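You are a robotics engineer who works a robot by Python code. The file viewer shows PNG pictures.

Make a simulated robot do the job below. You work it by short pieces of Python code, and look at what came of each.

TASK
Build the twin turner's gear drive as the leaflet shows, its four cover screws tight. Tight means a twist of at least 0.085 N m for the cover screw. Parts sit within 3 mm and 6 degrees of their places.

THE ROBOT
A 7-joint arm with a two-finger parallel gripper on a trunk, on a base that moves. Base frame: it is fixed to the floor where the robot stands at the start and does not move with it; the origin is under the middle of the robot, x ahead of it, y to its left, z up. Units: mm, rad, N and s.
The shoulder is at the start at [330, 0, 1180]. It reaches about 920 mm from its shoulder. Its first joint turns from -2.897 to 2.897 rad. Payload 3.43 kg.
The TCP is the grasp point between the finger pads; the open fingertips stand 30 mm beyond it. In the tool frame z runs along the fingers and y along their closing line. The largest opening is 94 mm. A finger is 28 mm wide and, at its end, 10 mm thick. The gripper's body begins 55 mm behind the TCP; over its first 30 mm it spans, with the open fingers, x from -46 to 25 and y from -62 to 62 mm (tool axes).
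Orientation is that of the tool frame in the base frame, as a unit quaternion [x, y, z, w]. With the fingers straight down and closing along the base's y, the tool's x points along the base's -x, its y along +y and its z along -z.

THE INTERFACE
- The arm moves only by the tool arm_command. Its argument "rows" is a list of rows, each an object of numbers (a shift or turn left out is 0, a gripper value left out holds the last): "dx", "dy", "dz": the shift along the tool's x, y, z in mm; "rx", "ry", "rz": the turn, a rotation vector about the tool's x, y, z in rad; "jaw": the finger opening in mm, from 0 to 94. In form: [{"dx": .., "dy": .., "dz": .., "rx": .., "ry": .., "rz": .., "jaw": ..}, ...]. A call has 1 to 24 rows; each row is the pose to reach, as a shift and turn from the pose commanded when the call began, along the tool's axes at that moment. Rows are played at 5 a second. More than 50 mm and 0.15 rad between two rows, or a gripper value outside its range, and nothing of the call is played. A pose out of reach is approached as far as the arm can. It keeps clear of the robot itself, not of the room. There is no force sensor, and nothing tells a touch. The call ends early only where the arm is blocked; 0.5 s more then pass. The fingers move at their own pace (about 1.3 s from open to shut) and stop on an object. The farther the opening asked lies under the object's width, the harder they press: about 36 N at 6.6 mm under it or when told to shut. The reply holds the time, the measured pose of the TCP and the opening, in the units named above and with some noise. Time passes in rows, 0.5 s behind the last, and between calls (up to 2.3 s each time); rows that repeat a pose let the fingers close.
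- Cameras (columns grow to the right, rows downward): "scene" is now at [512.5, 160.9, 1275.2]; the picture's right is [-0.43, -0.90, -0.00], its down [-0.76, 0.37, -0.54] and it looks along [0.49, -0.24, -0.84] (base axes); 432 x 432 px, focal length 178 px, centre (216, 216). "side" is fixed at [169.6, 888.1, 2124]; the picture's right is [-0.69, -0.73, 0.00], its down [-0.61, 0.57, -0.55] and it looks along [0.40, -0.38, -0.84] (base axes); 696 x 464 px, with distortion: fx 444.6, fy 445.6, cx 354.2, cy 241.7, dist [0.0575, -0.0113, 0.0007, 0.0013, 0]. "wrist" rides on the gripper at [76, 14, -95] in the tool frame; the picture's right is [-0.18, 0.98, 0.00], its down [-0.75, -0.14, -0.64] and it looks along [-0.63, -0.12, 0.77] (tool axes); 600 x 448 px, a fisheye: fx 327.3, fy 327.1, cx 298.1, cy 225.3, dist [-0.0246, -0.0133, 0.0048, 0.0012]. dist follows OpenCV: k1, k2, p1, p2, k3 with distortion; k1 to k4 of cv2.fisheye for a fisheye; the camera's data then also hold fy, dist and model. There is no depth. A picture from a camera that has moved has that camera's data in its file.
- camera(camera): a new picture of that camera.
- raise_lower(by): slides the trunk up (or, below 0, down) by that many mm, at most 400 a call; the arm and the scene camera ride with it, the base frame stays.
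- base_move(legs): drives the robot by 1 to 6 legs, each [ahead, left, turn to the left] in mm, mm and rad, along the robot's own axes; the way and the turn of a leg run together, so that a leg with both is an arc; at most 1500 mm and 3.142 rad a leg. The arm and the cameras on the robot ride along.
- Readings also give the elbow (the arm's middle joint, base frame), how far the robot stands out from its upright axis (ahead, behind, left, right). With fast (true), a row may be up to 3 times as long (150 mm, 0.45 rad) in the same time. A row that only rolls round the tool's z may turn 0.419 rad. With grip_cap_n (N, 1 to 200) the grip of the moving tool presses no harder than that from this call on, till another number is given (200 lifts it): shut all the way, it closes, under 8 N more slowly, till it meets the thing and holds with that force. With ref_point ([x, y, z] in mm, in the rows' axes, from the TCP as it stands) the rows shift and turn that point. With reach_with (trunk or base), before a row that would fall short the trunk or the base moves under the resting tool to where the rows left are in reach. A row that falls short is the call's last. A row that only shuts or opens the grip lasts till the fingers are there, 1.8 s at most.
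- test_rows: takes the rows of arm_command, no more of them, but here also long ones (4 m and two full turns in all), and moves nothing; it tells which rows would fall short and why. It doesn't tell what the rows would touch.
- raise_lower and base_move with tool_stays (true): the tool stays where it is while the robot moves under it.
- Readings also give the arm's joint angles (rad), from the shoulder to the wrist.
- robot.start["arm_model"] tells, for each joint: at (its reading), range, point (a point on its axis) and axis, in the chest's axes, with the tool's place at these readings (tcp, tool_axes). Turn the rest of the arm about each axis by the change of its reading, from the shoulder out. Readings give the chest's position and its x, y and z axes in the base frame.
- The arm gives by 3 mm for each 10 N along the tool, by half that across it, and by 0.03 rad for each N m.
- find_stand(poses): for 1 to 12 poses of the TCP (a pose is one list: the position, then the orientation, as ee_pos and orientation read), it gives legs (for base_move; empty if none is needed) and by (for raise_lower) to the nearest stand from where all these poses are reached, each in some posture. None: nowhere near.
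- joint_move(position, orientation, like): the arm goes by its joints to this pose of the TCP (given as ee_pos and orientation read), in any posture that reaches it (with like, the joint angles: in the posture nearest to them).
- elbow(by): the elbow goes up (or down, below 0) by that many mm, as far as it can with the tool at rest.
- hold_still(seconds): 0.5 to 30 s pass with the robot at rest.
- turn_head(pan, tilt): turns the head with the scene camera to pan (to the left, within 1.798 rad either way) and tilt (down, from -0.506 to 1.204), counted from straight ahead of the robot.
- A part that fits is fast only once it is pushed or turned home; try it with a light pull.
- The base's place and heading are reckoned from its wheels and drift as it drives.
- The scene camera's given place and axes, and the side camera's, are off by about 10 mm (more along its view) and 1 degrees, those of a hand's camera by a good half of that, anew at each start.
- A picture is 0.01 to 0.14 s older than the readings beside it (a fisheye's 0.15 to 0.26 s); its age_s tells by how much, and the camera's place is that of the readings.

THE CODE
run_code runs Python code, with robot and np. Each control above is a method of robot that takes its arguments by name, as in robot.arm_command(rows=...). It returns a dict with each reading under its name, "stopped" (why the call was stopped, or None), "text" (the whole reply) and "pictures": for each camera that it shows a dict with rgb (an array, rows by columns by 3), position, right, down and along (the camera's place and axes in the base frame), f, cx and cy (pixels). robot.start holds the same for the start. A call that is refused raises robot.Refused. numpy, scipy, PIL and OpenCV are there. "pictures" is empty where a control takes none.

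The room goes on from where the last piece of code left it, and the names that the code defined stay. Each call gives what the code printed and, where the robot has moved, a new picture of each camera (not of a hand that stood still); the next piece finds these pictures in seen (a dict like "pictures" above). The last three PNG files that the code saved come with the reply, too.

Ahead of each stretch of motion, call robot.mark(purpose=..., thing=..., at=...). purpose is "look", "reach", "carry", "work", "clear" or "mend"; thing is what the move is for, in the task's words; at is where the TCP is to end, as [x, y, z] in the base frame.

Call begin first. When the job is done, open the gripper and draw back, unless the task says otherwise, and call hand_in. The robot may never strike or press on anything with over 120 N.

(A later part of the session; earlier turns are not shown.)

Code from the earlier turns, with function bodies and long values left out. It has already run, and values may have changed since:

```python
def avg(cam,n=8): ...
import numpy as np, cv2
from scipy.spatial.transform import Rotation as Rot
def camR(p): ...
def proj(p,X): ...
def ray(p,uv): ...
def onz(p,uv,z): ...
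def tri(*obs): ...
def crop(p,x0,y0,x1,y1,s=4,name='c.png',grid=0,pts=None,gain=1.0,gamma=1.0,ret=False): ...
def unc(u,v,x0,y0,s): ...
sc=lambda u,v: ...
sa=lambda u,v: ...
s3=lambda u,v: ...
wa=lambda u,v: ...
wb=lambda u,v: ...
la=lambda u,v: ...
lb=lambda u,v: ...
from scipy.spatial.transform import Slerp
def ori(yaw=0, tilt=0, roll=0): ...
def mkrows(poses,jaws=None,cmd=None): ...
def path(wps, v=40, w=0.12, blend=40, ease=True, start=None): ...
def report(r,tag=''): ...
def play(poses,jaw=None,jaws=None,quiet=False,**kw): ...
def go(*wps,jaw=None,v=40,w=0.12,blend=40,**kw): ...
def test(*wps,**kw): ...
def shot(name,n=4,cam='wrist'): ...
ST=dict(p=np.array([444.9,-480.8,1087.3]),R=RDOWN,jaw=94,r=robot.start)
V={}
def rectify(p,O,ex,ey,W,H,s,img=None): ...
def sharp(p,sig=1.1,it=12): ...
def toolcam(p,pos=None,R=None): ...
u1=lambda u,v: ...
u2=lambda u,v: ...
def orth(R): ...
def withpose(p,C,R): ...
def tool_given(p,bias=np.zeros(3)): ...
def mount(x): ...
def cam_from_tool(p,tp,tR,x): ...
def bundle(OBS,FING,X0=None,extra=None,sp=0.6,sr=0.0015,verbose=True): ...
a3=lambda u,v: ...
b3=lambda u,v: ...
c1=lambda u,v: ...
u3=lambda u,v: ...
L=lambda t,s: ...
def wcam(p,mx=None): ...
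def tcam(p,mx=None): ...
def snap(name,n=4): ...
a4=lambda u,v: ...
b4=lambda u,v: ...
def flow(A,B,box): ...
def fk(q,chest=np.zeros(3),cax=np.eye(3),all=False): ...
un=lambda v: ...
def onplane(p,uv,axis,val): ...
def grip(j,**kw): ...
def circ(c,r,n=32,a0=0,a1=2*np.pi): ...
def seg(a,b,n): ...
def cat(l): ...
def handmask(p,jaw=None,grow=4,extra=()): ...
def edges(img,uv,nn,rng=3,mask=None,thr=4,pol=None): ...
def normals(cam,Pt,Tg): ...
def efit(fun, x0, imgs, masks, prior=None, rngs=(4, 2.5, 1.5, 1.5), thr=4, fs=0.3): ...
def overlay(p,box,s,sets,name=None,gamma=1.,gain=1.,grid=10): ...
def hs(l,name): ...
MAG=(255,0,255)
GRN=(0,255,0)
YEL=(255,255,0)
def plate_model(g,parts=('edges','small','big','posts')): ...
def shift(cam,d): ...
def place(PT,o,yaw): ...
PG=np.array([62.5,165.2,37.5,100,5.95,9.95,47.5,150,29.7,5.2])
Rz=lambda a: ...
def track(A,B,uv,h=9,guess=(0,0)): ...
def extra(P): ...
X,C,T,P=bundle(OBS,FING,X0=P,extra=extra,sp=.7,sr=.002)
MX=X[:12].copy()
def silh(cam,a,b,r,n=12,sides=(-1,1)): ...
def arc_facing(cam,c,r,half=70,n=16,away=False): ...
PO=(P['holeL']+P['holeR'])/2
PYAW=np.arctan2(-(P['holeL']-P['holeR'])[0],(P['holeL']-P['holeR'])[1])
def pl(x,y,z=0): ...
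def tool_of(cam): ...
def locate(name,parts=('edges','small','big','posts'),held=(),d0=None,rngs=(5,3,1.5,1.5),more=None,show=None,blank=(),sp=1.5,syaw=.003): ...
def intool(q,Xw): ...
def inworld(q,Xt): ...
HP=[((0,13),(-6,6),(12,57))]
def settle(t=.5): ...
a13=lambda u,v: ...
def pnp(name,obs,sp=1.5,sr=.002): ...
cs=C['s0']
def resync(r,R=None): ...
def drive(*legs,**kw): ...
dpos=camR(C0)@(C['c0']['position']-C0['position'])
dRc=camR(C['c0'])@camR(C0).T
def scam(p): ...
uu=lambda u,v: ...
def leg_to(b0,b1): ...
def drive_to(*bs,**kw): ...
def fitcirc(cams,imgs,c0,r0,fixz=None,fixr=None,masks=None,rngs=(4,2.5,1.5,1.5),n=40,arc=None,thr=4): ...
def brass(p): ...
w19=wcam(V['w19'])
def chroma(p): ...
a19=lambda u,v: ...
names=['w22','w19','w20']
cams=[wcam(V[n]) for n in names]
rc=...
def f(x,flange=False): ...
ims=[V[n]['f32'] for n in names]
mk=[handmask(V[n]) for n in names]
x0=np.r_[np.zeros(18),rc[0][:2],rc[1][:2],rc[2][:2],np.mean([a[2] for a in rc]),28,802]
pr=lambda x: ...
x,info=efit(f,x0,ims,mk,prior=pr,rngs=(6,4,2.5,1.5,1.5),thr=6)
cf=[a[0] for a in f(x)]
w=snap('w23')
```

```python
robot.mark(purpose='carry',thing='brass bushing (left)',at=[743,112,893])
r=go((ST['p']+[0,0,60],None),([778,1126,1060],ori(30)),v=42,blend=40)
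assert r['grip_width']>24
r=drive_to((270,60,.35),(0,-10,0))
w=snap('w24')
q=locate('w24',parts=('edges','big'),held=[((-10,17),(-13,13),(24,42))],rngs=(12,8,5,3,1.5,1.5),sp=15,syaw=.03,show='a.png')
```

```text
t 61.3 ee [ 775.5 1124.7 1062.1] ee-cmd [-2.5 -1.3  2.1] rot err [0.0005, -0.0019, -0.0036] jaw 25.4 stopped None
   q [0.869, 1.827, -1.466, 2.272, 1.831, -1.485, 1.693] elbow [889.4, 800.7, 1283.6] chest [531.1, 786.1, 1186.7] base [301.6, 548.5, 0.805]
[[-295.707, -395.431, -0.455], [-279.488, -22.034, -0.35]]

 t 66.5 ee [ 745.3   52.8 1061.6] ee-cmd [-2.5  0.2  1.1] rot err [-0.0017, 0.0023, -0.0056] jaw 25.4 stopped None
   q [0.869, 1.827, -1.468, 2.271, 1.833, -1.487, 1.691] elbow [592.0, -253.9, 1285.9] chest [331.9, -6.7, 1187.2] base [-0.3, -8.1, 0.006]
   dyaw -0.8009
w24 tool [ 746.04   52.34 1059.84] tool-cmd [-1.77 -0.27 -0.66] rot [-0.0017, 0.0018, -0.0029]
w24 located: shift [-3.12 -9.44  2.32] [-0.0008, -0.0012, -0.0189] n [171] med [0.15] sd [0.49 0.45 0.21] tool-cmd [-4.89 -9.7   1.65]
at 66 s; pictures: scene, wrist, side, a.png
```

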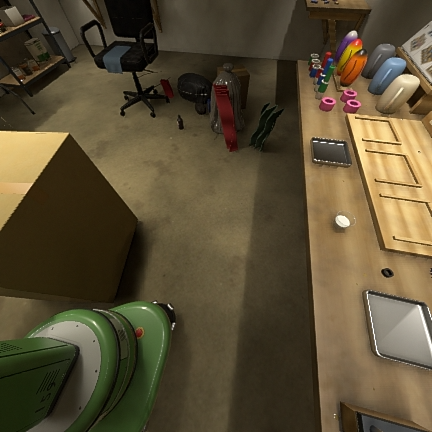

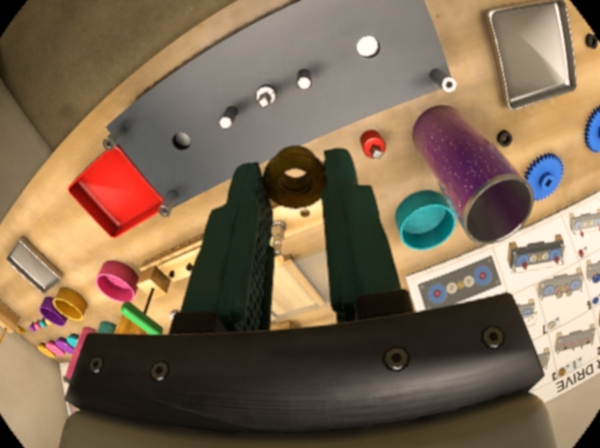

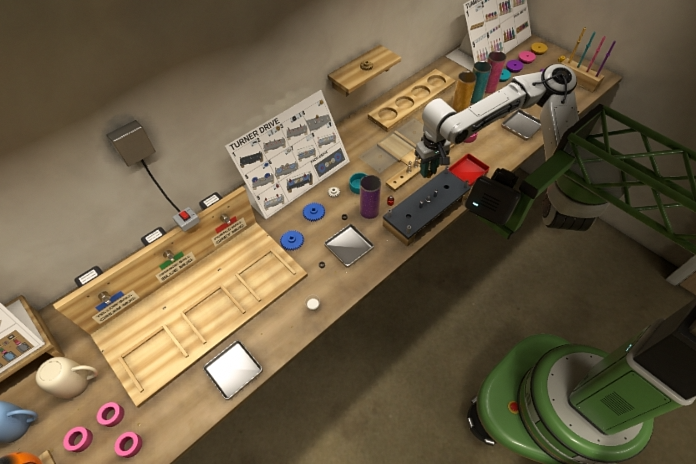

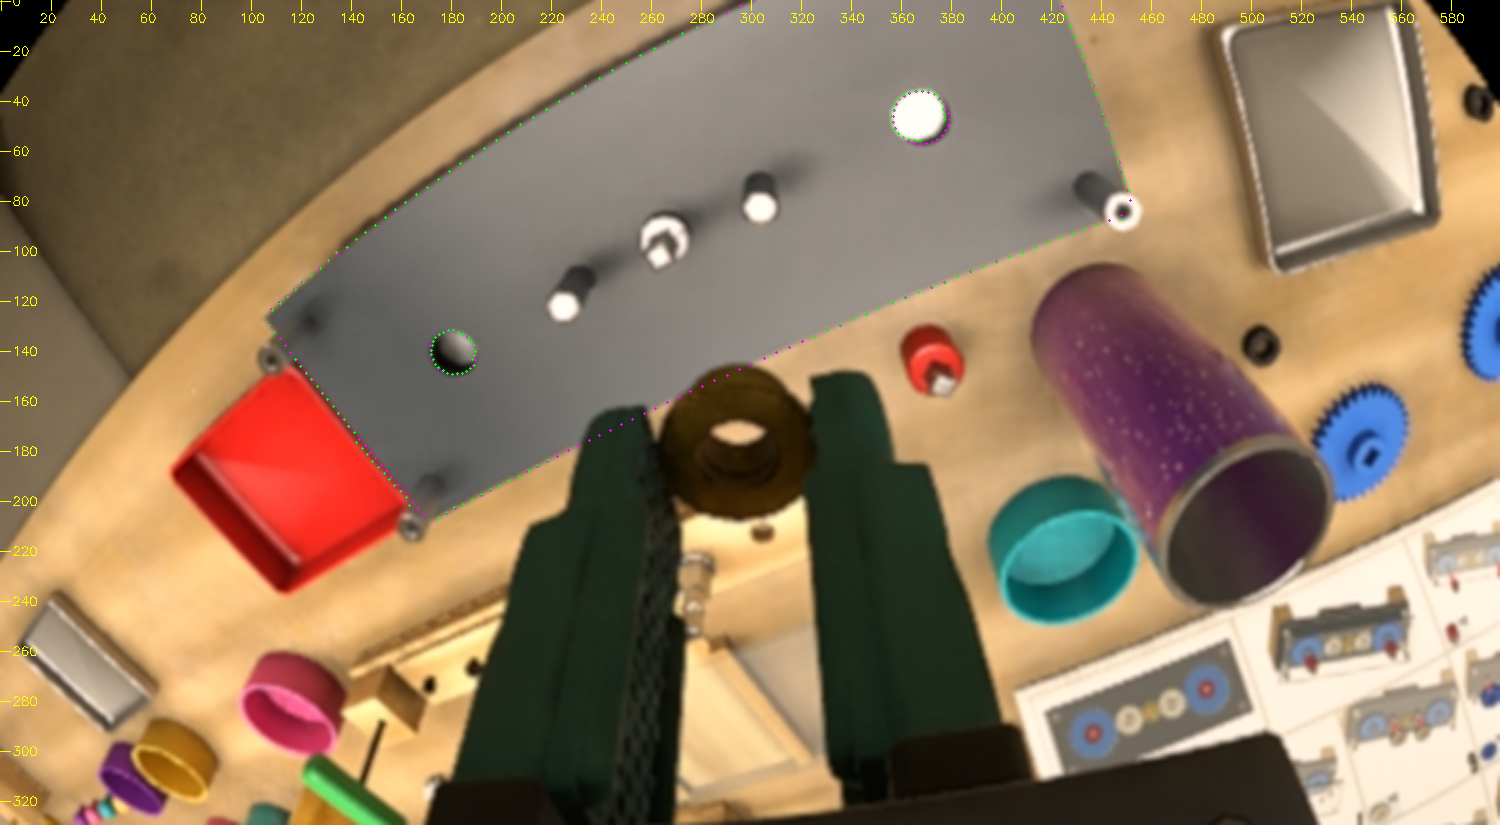

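```python
g_r=x[18:].copy()
lib5=r'''
def o2w(X,D=None): D=D or DR; return np.array(X,float)@D[0].T+D[1]
def w2o(X): return (np.array(X,float)-DR[1])@DR[0]
def mark(purpose,thing,at): robot.mark(purpose=purpose,thing=thing,at=[round(float(v),1) for v in w2o(at)])
def report(r,tag=''):
    e=o2w(r['ee_pos']); Rm=Rot.from_matrix(DR[0])*Rot.from_quat(r['orientation'])
    print(tag,'t',r['time'],'ee',e,'ee-cmd',e-ST['p'],'rot',np.round((Rm*ST['R'].inv()).as_rotvec(),3).tolist(),'jaw',r['grip_width'],'q',np.round(r['joint angles'],2).tolist(),('STOPPED '+r['stopped']) if r['stopped'] else '')
def wcam(p,mx=None):
    mx=MX if mx is None else mx; D=p.get('DR',(np.eye(3),np.zeros(3)))
    tp,tR=tool_given(p,mx[6:9]); tp=o2w((tp+np.array(p['r']['ee_pos']))/2,D); tR=D[0]@tR
    q=cam_from_tool(p,tp,tR,mx); q['tp']=tp; q['tR']=tR; return q
def snap(name,n=4):
    w=shot(name,n); w['DR']=DR; q=wcam(w); return q
def look(name):
    r=robot.hold_still(seconds=.5); ST['r']=r; report(r); return snap(name)
def rebase(name):
    global DR
    c=wcam(V[name]); q=C[name]; M=q['tR']@c['tR'].T; a=np.arctan2(M[1,0]-M[0,1],M[0,0]+M[1,1]); R=Rz(a); t=q['tp']-R@c['tp']; t[2]=0
    DR=(R@DR[0],R@DR[1]+t); ST['p']=R@ST['p']+t; ST['R']=Rot.from_matrix(R)*ST['R']; V[name]['DR']=DR; V[name]['cp']=ST['p'].copy(); print('rebased by',round(a,4),'base in world',basew())
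def basew():
    ax=np.array(ST['r']['chest axes']); h=np.arctan2(ax[0,1],ax[0,0])+np.arctan2(DR[0][1,0],DR[0][0,0]); c=o2w(ST['r']['chest position'])
    return np.array([c[0]-330.3*np.cos(h),c[1]-330.3*np.sin(h),h])
def resync(r):
    ST['r']=r; ST['p']=o2w(r['ee_pos']); ST['R']=Rot.from_matrix(DR[0])*Rot.from_quat(r['orientation'])
def drive(*legs,**kw):
    c0=o2w(ST['r']['chest position']); h0=basew()[2]
    r=robot.base_move(legs=[list(map(float,l)) for l in legs],**kw); ST['r']=r
    if r['stopped']: resync(r)
    elif not kw.get('tool_stays'):
        dR=Rot.from_euler('z',basew()[2]-h0); c1=o2w(r['chest position']); c1[2]=c0[2]; ST['p']=c1+dR.apply(ST['p']-c0); ST['R']=dR*ST['R']
    report(r); print('   base',basew()); return r
def drive_to(*bs,**kw):
    b=basew(); legs=[]
    for t in bs: t=np.array(t,float); legs.append(leg_to(b,t)); b=t
    return drive(*legs,**kw)
def scam(p):
    q=withpose(p,p['position']+camR(p).T@dpos,dRc@camR(p)); D=p.get('DR',(np.eye(3),np.zeros(3))); return withpose(p,o2w(q['position'],D),camR(q)@D[0].T)
def ssnap(name):
    c=shot(name,4,'scene'); c['DR']=DR; return scam(c)
'''
DR=(np.eye(3),np.zeros(3)); open('lib5.py','w').write(lib5); exec(lib5)
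rebase('w24')
# w23 against the rings
c=wcam(V['w23'])
def f(x):
    cc=shift(c,x); g=g_r; return [(cc,*cat([circ((g[2*k],g[2*k+1],g[6]),g[7],48) for k in range(3)]+[arc_facing(cc,(g[2*k],g[2*k+1],g[8]),g[7],60,14) for k in range(3)]))]
xx,info=efit(f,np.zeros(6),[V['w23']['f32']],[handmask(V['w23'])],prior=lambda x:np.r_[x[:3]/1.,x[3:]/.002]); cc=shift(c,xx); cc['tp'],cc['tR']=tool_of(cc); print(xx,info['med'],'flange edge in tool',intool(cc,[790.3,1132.4,814.6]))
tc=tcam(V['w24'])
def bush_model(x,tc):
    # x: centre of flange top edge, radius, tilt about y, barrel radius, depth
    R=Rot.from_euler('y',x[4]).as_matrix(); c=np.array(x[:3]); L=[circ((0,0,0),x[3],30,np.radians(125),np.radians(235)),circ((0,0,x[6]),x[5],16,np.radians(-35),np.radians(55))]
    Pt,Tg=cat(L); return (tc,Pt@R.T+c,Tg@R.T)
for z0 in (25,26,27):
  for nm in('w24',):
    xb,info=efit(lambda x:[bush_model(x,tc)],[3.5,0,z0,13.45,0,9.9,14],[V[nm]['f32']],[None],prior=lambda x:[(x[2]-z0)/.01,(x[3]-13.45)/.1,x[4]/.001,(x[5]-9.9)/.05,(x[6]-14)/3],rngs=(3,2,1.5,1.5),thr=8); print(nm,xb,info['n'],info['med'])
m=bush_model(xb,tc); hs([overlay(V[k],(255,135,335,215),9,[(proj(tc,m[1]),GRN)],gamma=.6,gain=1.6) for k in('w23','w24')],'a.png')
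```

```text
rebased by -0.0189 base in world [-2.17 -3.95 -0.01]
[-0.34  0.93  0.35 -0.   -0.    0.  ] [0.13] flange edge in tool [ 3.36 -1.34 26.53]
w24 [ 3.98  0.09 25.   13.41 -0.    9.89 12.97] [43] [0.14]
w24 [ 3.24 -0.07 26.   13.42 -0.    9.89 13.54] [43] [0.14]
w24 [ 2.5  -0.23 27.   13.44 -0.    9.89 14.12] [43] [0.13]
at 66 s; pictures: a.png
```

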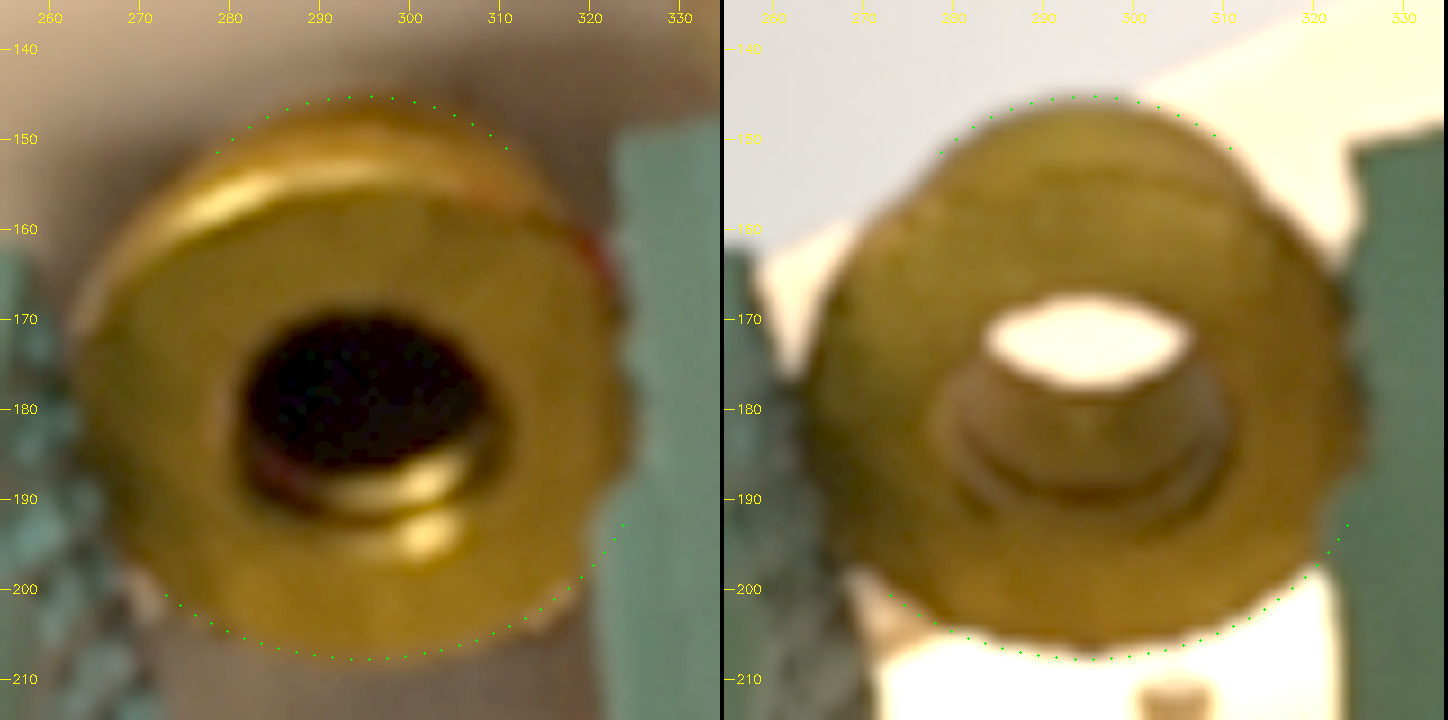

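```python
tip=np.array([3.2,-.1,40.4]); HB=[((-11,17),(-13.5,13.5),(24,30)),((-7,13.2),(-10,10),(24,41))]
def over(target,tip,R,h): return np.array(target)-R.apply(tip)+[0,0,h]
R0=ori(0); g=over(pl(0,100),tip,R0,5)-[.8,.3,1.5]
r=go((g+[0,-10,60],R0),(g,R0),v=36)
look('w25'); q=locate('w25',parts=('edges','big'),held=HB); e=pl(0,100)-inworld(q,tip); print('to go',e,flow(V['w24'],V['w25'],(268,185,322,212)))
overlay(V['w25'],(255,125,335,215),9,[(proj(tcam(q),circ(tip-[0,0,.6],9.9)[0]),GRN),(proj(q,circ(pl(0,100),10)[0]),YEL)],'a.png',gamma=.6,gain=1.5)
```

```text
t 69.3 ee [740.99 108.88 905.4 ] ee-cmd [-1.87 -3.15 -0.2 ] rot [-0.004, 0.0, -0.003] jaw 25.4 q [0.65, 1.59, -1.82, 2.24, 1.43, -1.36, 1.59] 
 t 69.8 ee [741.19 108.87 904.9 ] ee-cmd [-1.67 -3.16 -0.7 ] rot [-0.004, 0.0, -0.003] jaw 25.4 q [0.65, 1.59, -1.82, 2.24, 1.43, -1.36, 1.59] 
w25 located: shift [-2.56  1.39  0.79] [-0.0025, -0.0044, 0.0004] n [144] med [0.13] sd [0.14 0.21 0.22] tool-cmd [-4.47 -1.92  0.32]
to go [ 5.04  2.49 -3.81] (array([0.63, 0.77], dtype=float32), 0.873)
at 70 s; pictures: scene, wrist, side, a.png
```

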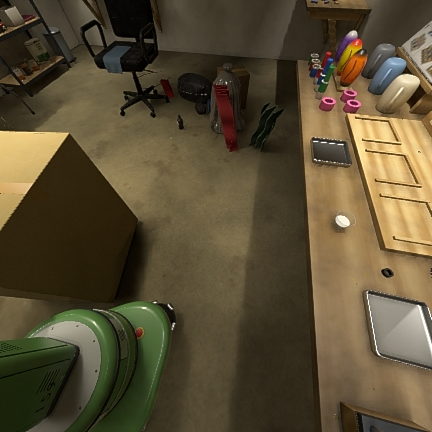

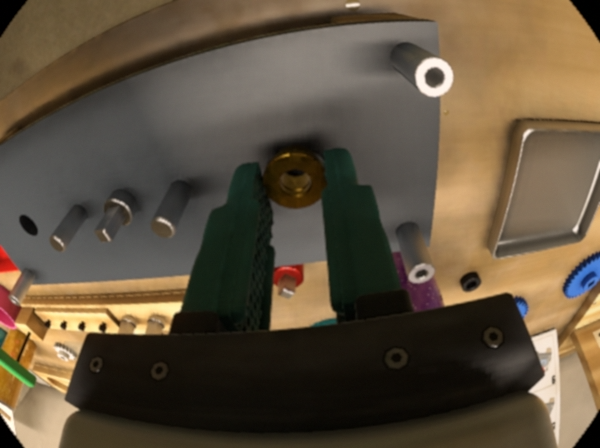

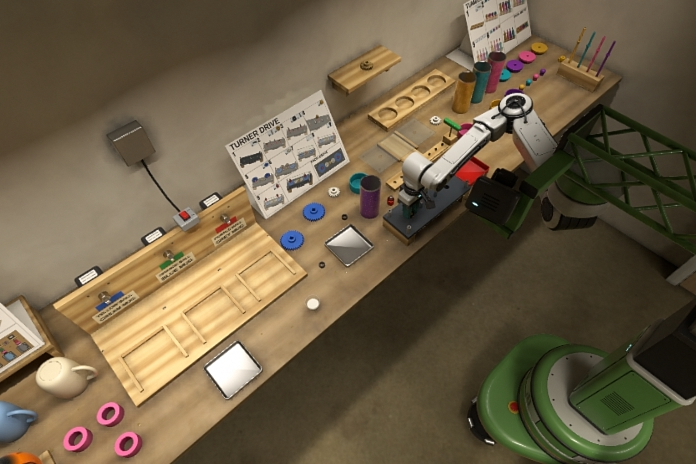

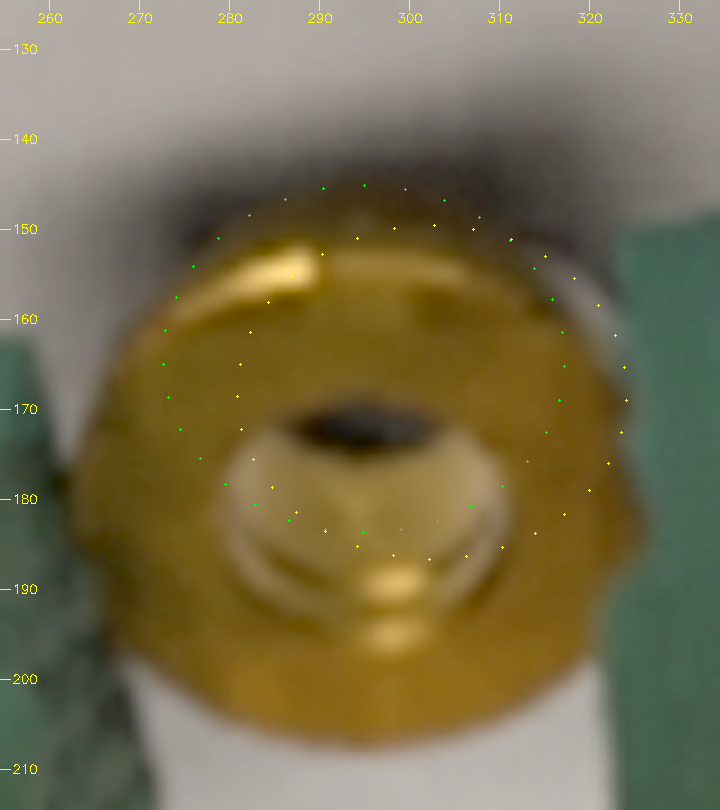

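```python
lib6=r'''
def cyl_model(cam,c,r,h,z0=4,top=True,n=8):
    a=np.array(c)+[0,0,z0]; b=np.array(c)+[0,0,h-1]; L=[silh(cam,a,b,r,n)]
    if top: L.append(arc_facing(cam,np.array(c)+[0,0,h],r,80,14,away=True))
    return cat(L)
def full_model(cam,parts,PS):
    L=[]
    pp=tuple(k for k in parts if k.startswith(('edges','big','small')))
    if pp: L.append(place(plate_model(PG,pp),PO,PYAW))
    if 'posts' in parts: L+=[cyl_model(cam,pl(s*PS[4],t*PS[5]),PS[0],PS[1]) for s in(-1,1) for t in(-1,1)]
    for t in(-1,1):
        if 'pins' in parts or 'pin%d'%t in parts: L.append(cyl_model(cam,pl(0,t*37.5),PS[2],PS[3],z0=10))
    return cat(L)
def locate(name,parts=('edges','posts','pins'),held=(),d0=None,rngs=(5,3,1.5,1.5),more=None,show=None,blank=(),sp=2,syaw=.003):
    p=V[name]; c=wcam(p); x=np.zeros(6) if d0 is None else d0
    m=full_model(c,parts,PS)
    if more is not None: m=cat([m,more(c)])
    mk=handmask(p,extra=held)
    for x0,y0,x1,y1 in blank: mk[y0:y1,x0:x1]=True
    x,info=efit(lambda x:[(shift(c,x),*m)],x,[p['f32']],[mk],prior=lambda x:np.r_[x[:2]/sp,x[2]/1.5,x[3:5]/.002,x[5]/syaw],rngs=rngs)
    q=shift(c,x); q['tp'],q['tR']=tool_of(q); C[name]=q; q['d']=x
    print(name,'located: shift',q['tp']-c['tp'],x[3:].round(4).tolist(),'n',info['n'],'med',info['med'],'sd',info['sd'][:3],'tool-cmd',q['tp']-p['cp'])
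    if show: e,nn,ok=info['E'][0]; overlay(p,(0,0,600,330),2.5,[(proj(q,m[0]),MAG),(e[ok],GRN)],show,grid=20)
    return q
'''
open('lib6.py','w').write(lib6); exec(lib6)
nm=['w6','w8','w10','w14','w15','w16']
def f(x): return [(C[n],*full_model(C[n],('posts','pin1') if n in('w14','w15') else (('posts','pins') if n=='w16' else ('posts',)),x)) for n in nm]
PS,info=efit(f,[7,32,5.95,29.3,47.5,150],[V[n]['f32'] for n in nm],[handmask(V[n],extra=HP) for n in nm],rngs=(3,2,1.5,1.5),thr=8); print(PS,info['n'],info['med'],info['sd'])
q=locate('w25',parts=('edges','big-1','posts','pins'),held=HB,show='a.png',rngs=(8,5,3,1.5,1.5)); e=pl(0,100)-inworld(q,tip); print('to go',e)
```

```text
[  6.85  32.09   5.72  27.41  46.95 149.9 ] [53, 62, 69, 84, 65, 148] [0.19, 0.4, 0.3, 0.24, 0.28, 0.25] [0.02 0.05 0.03 0.13 0.02 0.03]
w25 located: shift [-2.52  1.27  0.68] [-0.0018, -0.0047, 0.001] n [267] med [0.25] sd [0.1  0.08 0.11] tool-cmd [-4.43 -2.04  0.21]
to go [ 4.99  2.58 -3.69]
at 70 s; pictures: a.png
```

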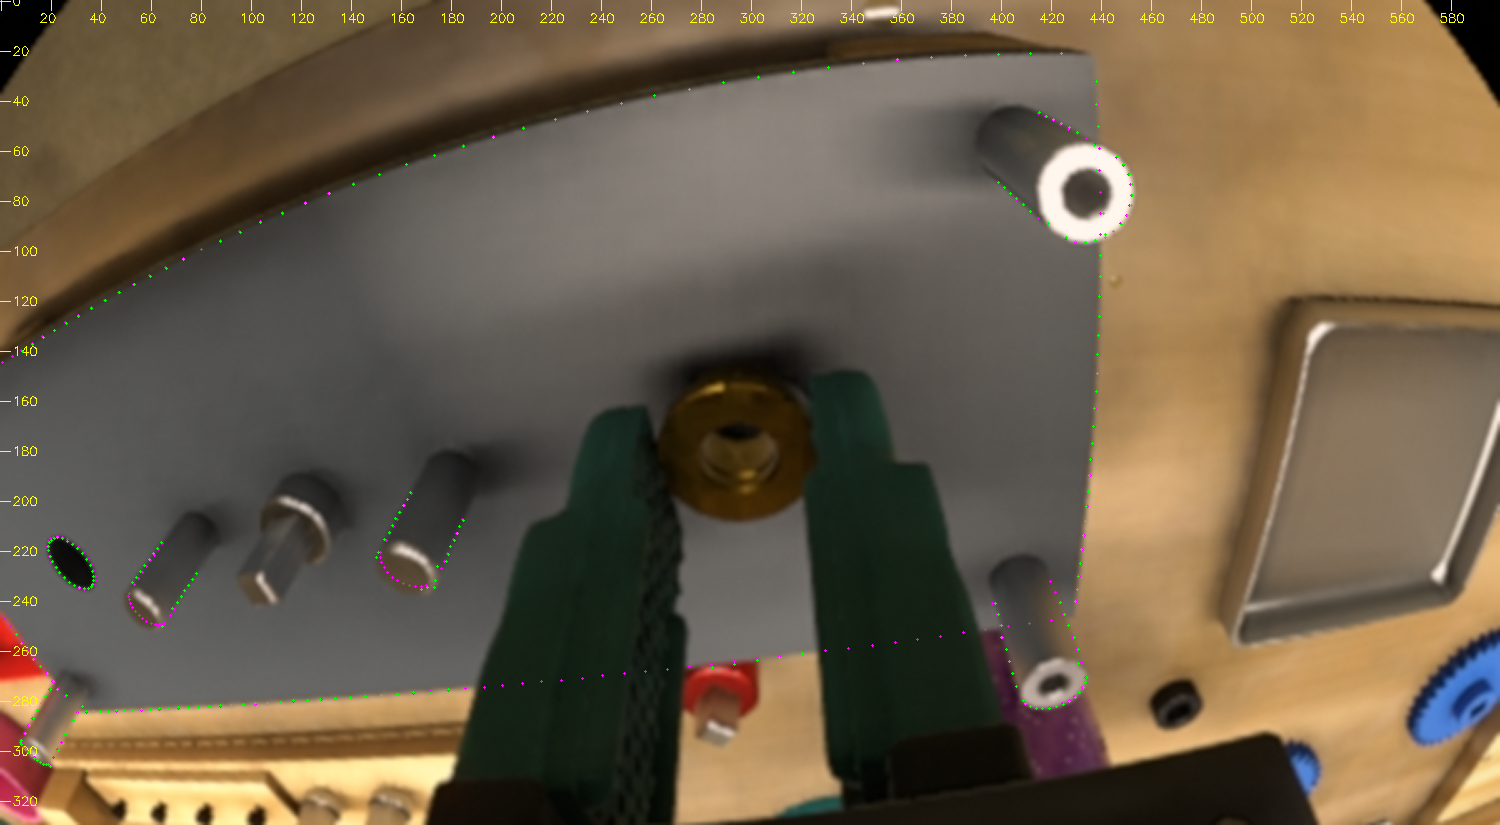

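```python
PS=np.array([6.85,32.1,5.85,29.2,47.0,149.9]); rebase('w25')
def nudge(d,n=2,R=None,**kw):
    p0=ST['p'].copy(); R0=ST['R']; R1=R0 if R is None else R; sl=Slerp([0,1],Rot.concatenate([R0,R1]))
    return play([(p0+np.array(d)*(i+1)/n,sl((i+1)/n)) for i in range(n)],quiet=True,**kw)
nudge(e+[0,0,2.2]); look('w26'); q=locate('w26',parts=('edges','big-1','posts','pins'),held=HB); e=pl(0,100)-inworld(q,tip); print('to go',e)
```

```text
rebased by 0.001 base in world [-4.37 -3.33 -0.01]
 t 71.2 ee [742.36 114.88 902.8 ] ee-cmd [-2.97 -1.01 -1.31] rot [-0.004, 0.002, -0.003] jaw 25.4 q [0.64, 1.58, -1.82, 2.22, 1.43, -1.36, 1.58] 
w26 located: shift [ 0.96 -0.69  0.8 ] [-0.0004, -0.0043, 0.0018] n [260] med [0.21] sd [0.08 0.08 0.08] tool-cmd [-1.82 -2.64  0.03]
to go [-0.04 -0.71 -2.03]
at 71 s; pictures: scene, wrist, side
```

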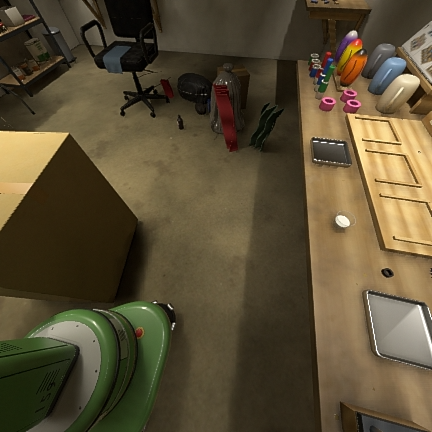

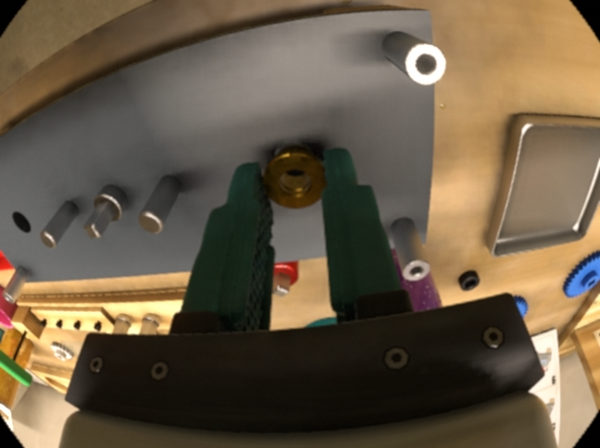

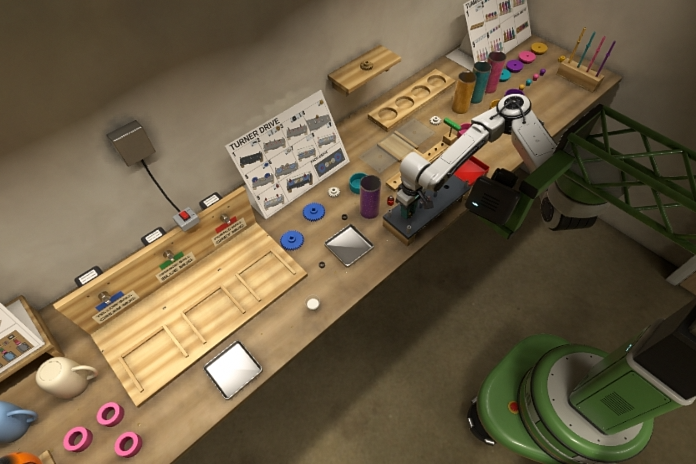

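```python
mark('work','brass bushing into the left hole',pl(3,100,30))
p0=ST['p']+[0,-.6,0]
r=play([(p0+[0,0,-z],ST['R']) for z in (1,3,5,7.5,10,12.5,15,17)],quiet=True)
look('w27'); q=locate('w27',parts=('edges','big-1','posts','pins'),held=HB); e=pl(0,100)-inworld(q,tip); print('to go',e,'tips above plate',q['tp'][2]-30-PO[2],flow(V['w26'],V['w27'],(275,160,318,205)))
overlay(V['w27'],(245,125,345,215),9,[(proj(q,circ(pl(0,100,3),13.45)[0]),YEL)],'a.png',gamma=.6,gain=1.5)
```

```text
t 73.4 ee [743.14 113.36 891.9 ] ee-cmd [-2.19 -1.92  4.79] rot [0.0, 0.0, -0.003] jaw 25.4 q [0.64, 1.56, -1.85, 2.21, 1.4, -1.36, 1.57] 
w27 located: shift [ 0.2  -0.9   0.33] [-0.0016, -0.0047, 0.0007] n [238] med [0.2] sd [0.07 0.08 0.08] tool-cmd [-1.56 -3.12  5.49]
to go [-0.33  0.19  9.52] tips above plate 0.9006138603524505 (array([-0.33, -0.01], dtype=float32), 0.789)
at 73 s; pictures: scene, wrist, side, a.png
```

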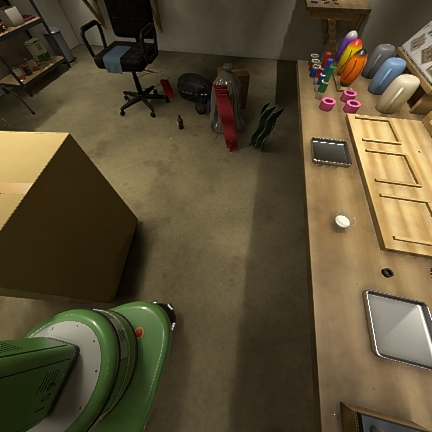

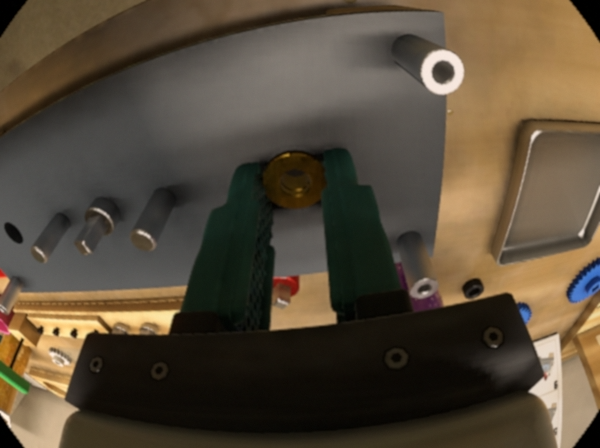

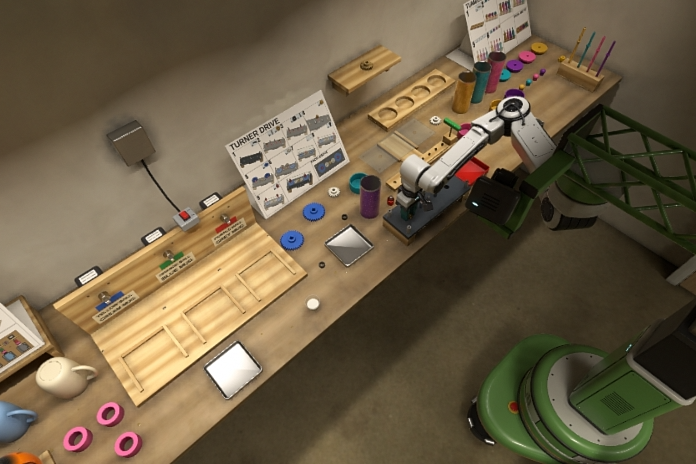

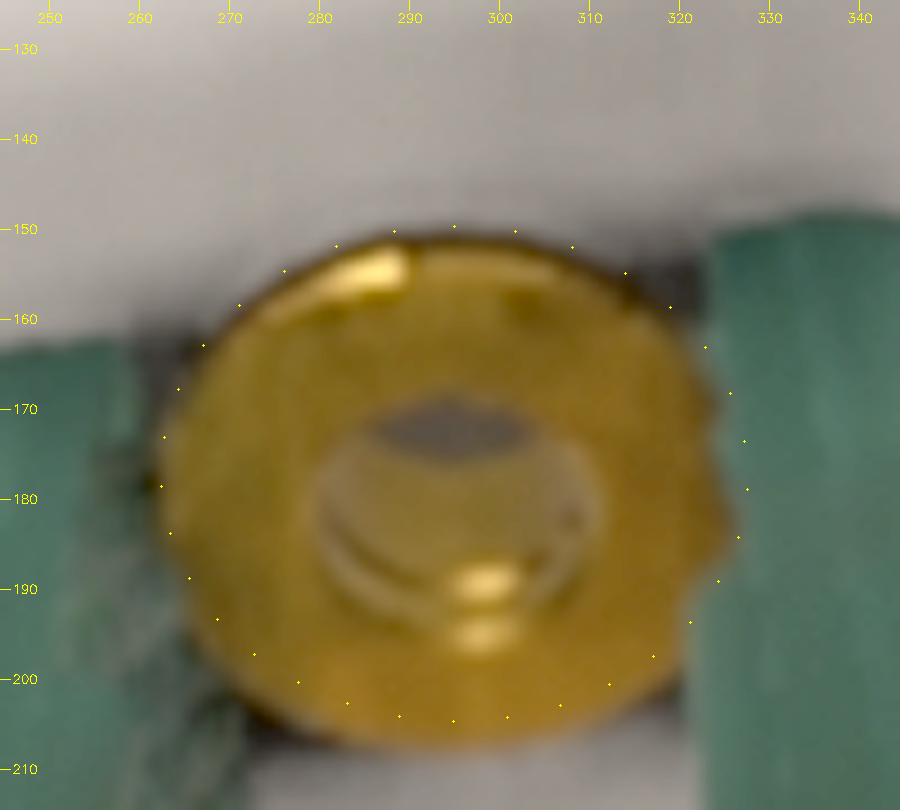

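```python
p0=ST['p'].copy(); R0=ST['R']; z0=q['tp'][2]-5.49   # commanded z now
r=play([(p0+[0,0,4],R0)],jaw=32,quiet=True); grip(32,quiet=True)
r=play([(p0+[0,0,15],R0)],quiet=True); grip(12,quiet=True)
r=play([(p0+[0,0,z],R0) for z in (11,8,5,2,0)],quiet=True)
look('w28'); q=locate('w28',parts=('edges','big-1','posts','pins'),held=HB); print('tips above plate',q['tp'][2]-30.9-PO[2])
```

```text
t 77.9 ee [743.64 113.75 895.9 ] ee-cmd [-1.69 -1.53  8.79] rot [0.0, 0.0, -0.003] jaw 12.4 q [0.64, 1.57, -1.84, 2.2, 1.4, -1.35, 1.57] 
w28 located: shift [ 0.3  -1.74  0.42] [0.0002, -0.0034, 0.0006] n [263] med [0.21] sd [0.07 0.08 0.08] tool-cmd [-0.62 -3.25  9.42]
tips above plate 3.9265051599462595
at 78 s; pictures: scene, wrist, side
```

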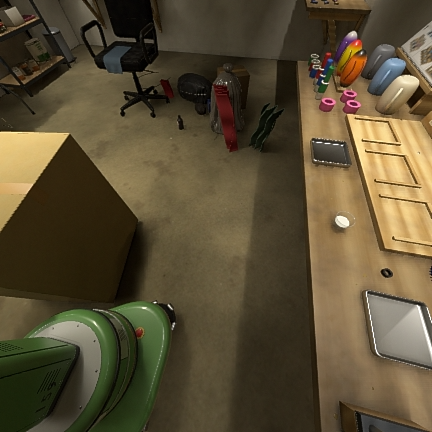

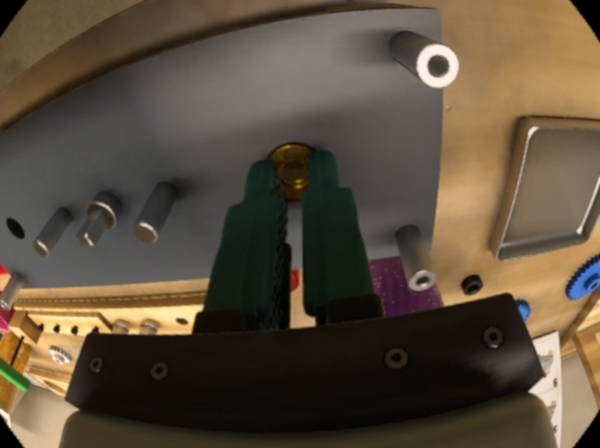

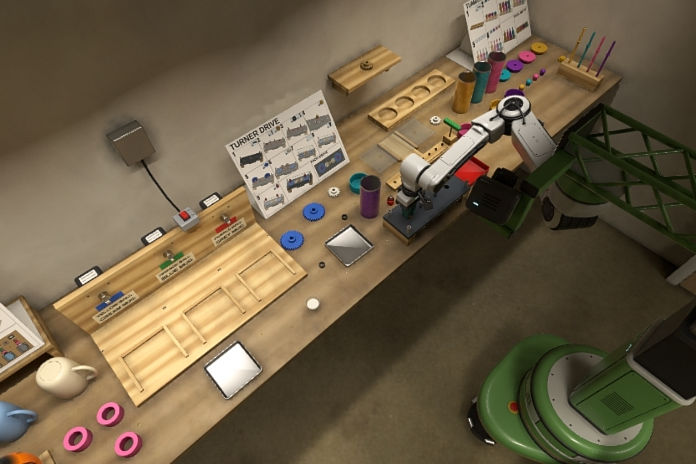

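```python
mark('clear','brass bushing (left)',[745,60,1060])
r=go((ST['p']+[0,0,70],None),([745,60,1060],None),v=40,jaw=42)
snap('w29'); q=locate('w29',parts=('edges','big-1','posts','pins'))
for z in (3,4,5): x,info=fitcirc([q],[brass(q)],pl(0,100,z),13.4,fixz=PO[2]+z); print(z,x[:3]-pl(0,100),x[3],info['med'])
mark('look','the floor right of the robot and the second bushing',ST['p'])
r=robot.turn_head(pan=-1.55,tilt=.9); ST['r']=r
c=ssnap('c2'); crop(c,0,0,432,432,2.5,'a.png',grid=40,gamma=.7)
```

```text
t 79.9 ee [ 744.58   60.23 1059.8 ] ee-cmd [-0.42  0.23 -0.2 ] rot [0.0, 0.0, -0.003] jaw 42.6 q [0.82, 1.8, -1.46, 2.25, 1.82, -1.51, 1.42] 
w29 located: shift [ 0.29 -2.88  1.03] [0.0042, -0.002, 0.0015] n [329] med [0.19] sd [0.3  0.3  0.14] tool-cmd [ 0.45 -3.    0.4 ]
3 [-0.02 -0.31  3.  ] 14.27833813694837 [0.07]
4 [-0.26 -0.46  4.  ] 14.227809732554958 [0.07]
5 [-0.51 -0.6   5.  ] 14.177281432715436 [0.07]
at 83 s; pictures: scene, wrist, side, a.png
```

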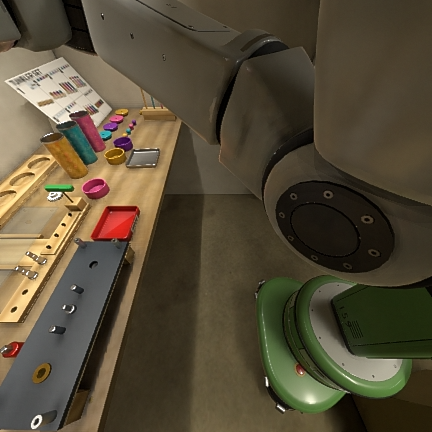

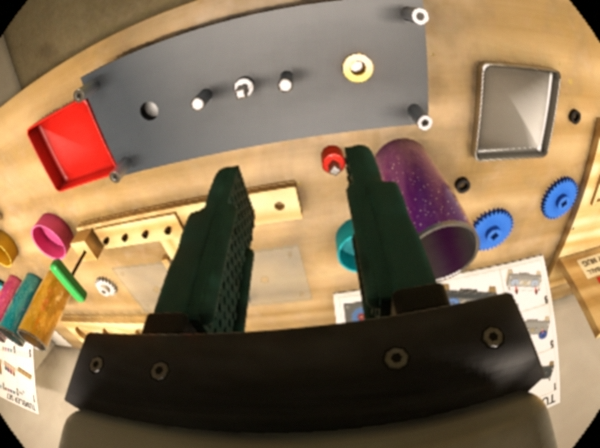

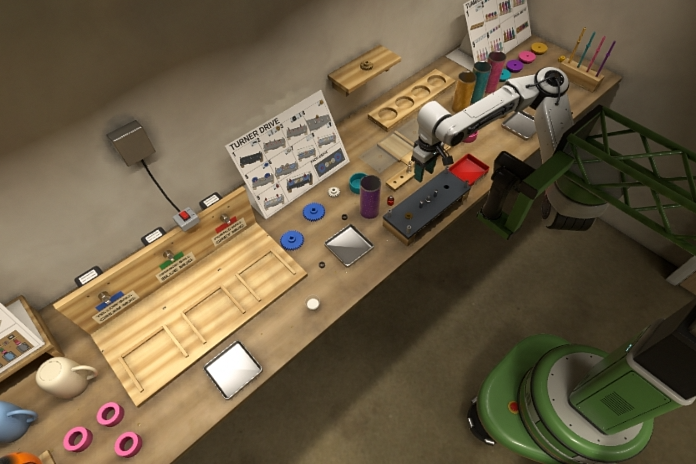

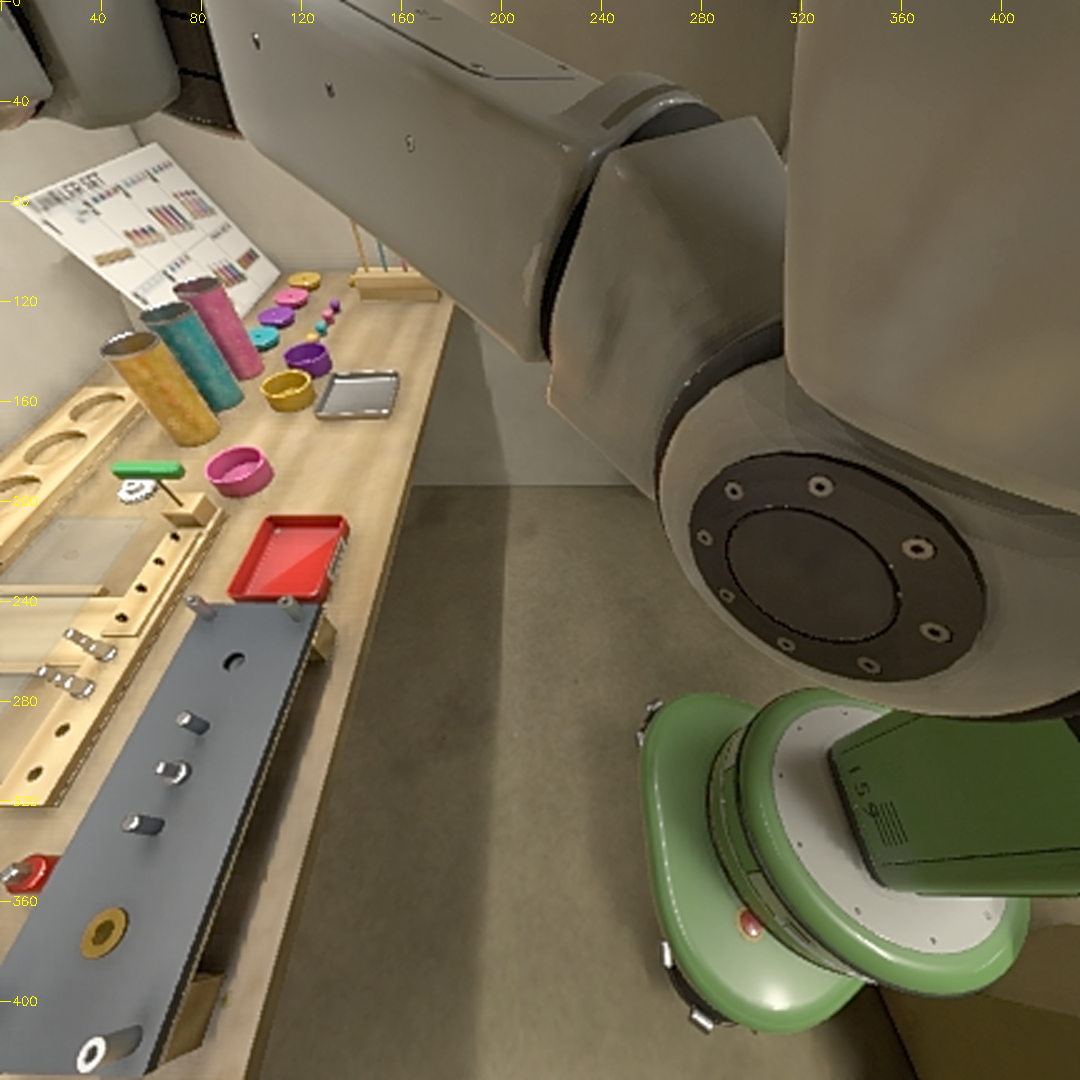

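```python
print('wall floor',onz(c,[uu(415,486),uu(640,486)],0), onz(cs,[(520,168),(665,268)],0))
print('thing',onz(cs,[(666,280),(675,286),(696,258),(690,292)],0))
for k,a,b in (('bushR',uu(352,283),sa(1110,192)),('rackNb',uu(439,302),sa(1268,360)),('rackFb',uu(363,299),sa(1085,262)),('strawY',uu(366,270),sa(1146,212)),('strawP',uu(405,269),sa(1238,258)),('lidY',uu(304,279),sa(996,136)),('topP',uu(335,305),sa(1014,255))):
    print(k,*tri((c,a),(cs,b)),onz(cs,b,800), onz(c,a,800))
for k,base,topp in (('Y',sa(1146,212),sa(1226,38)),('V',sa(1285,280),sa(1373,105))):
    a=onz(cs,base,850); d=ray(cs,topp)[0]; t=np.linalg.lstsq(d[:2,None],(a-cs['position'])[:2],rcond=None)[0][0]; print(k,a,cs['position']+t*d)
print('bench far end',onz(cs,[sa(965,75),sa(1370,265)],800))
s1=shot('s1',4,'side'); hs([crop(s1,600,200,696,340,5,grid=20,ret=True,gamma=.7),crop(c,105,85,190,135,10,grid=10,ret=True,gamma=.8)],'a.png')
```

```text
wall floor [[  957.91 -1205.46     0.  ]
 [   42.44 -1194.68     0.  ]] [[  904.58 -1202.34     0.  ]
 [  -45.24 -1149.98     0.  ]]
thing [[  -83.07 -1084.18     0.  ]
 [ -130.04 -1082.96     0.  ]
 [ -123.86 -1325.5      0.  ]
 [ -195.97 -1103.28     0.  ]]
bushR [  913.68 -1124.58   802.42] [3.85 3.85] [  911.75 -1130.4    800.  ] [  919.27 -1128.26   800.  ]
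rackNb [  681.88 -1027.52   794.06] [1. 1.] [  678.55 -1018.9    800.  ] [  679.85 -1013.89   800.  ]
rackFb [  862.31 -1014.84   807.98] [2.13 2.13] [  868.41 -1025.33   800.  ] [  867.8  -1034.96   800.  ]
strawY [  835.7  -1024.3    867.74] [0.47 0.47] [  871.19 -1127.37   800.  ] [  903.29 -1209.97   800.  ]
strawP [  743.37 -1018.22   870.98] [1.12 1.12] [  774.73 -1126.12   800.  ] [  799.37 -1213.45   800.  ]
lidY [ 1022.59 -1095.74   822.91] [0.58 0.58] [ 1038.04 -1130.12   800.  ] [ 1052.13 -1156.62   800.  ]
topP [ 910.   -965.5   816.73] [0.24 0.24] [ 919.67 -989.    800.  ] [  927.26 -1004.37   800.  ]
Y [  844.68 -1051.44   850.  ] [  843.87 -1051.72  1012.57]
V [  706.97 -1051.34   850.  ] [  709.87 -1050.53  1012.07]
bench far end [[ 1118.12 -1192.69   800.  ]
 [  686.6  -1198.48   800.  ]]
at 83 s; pictures: a.png
```

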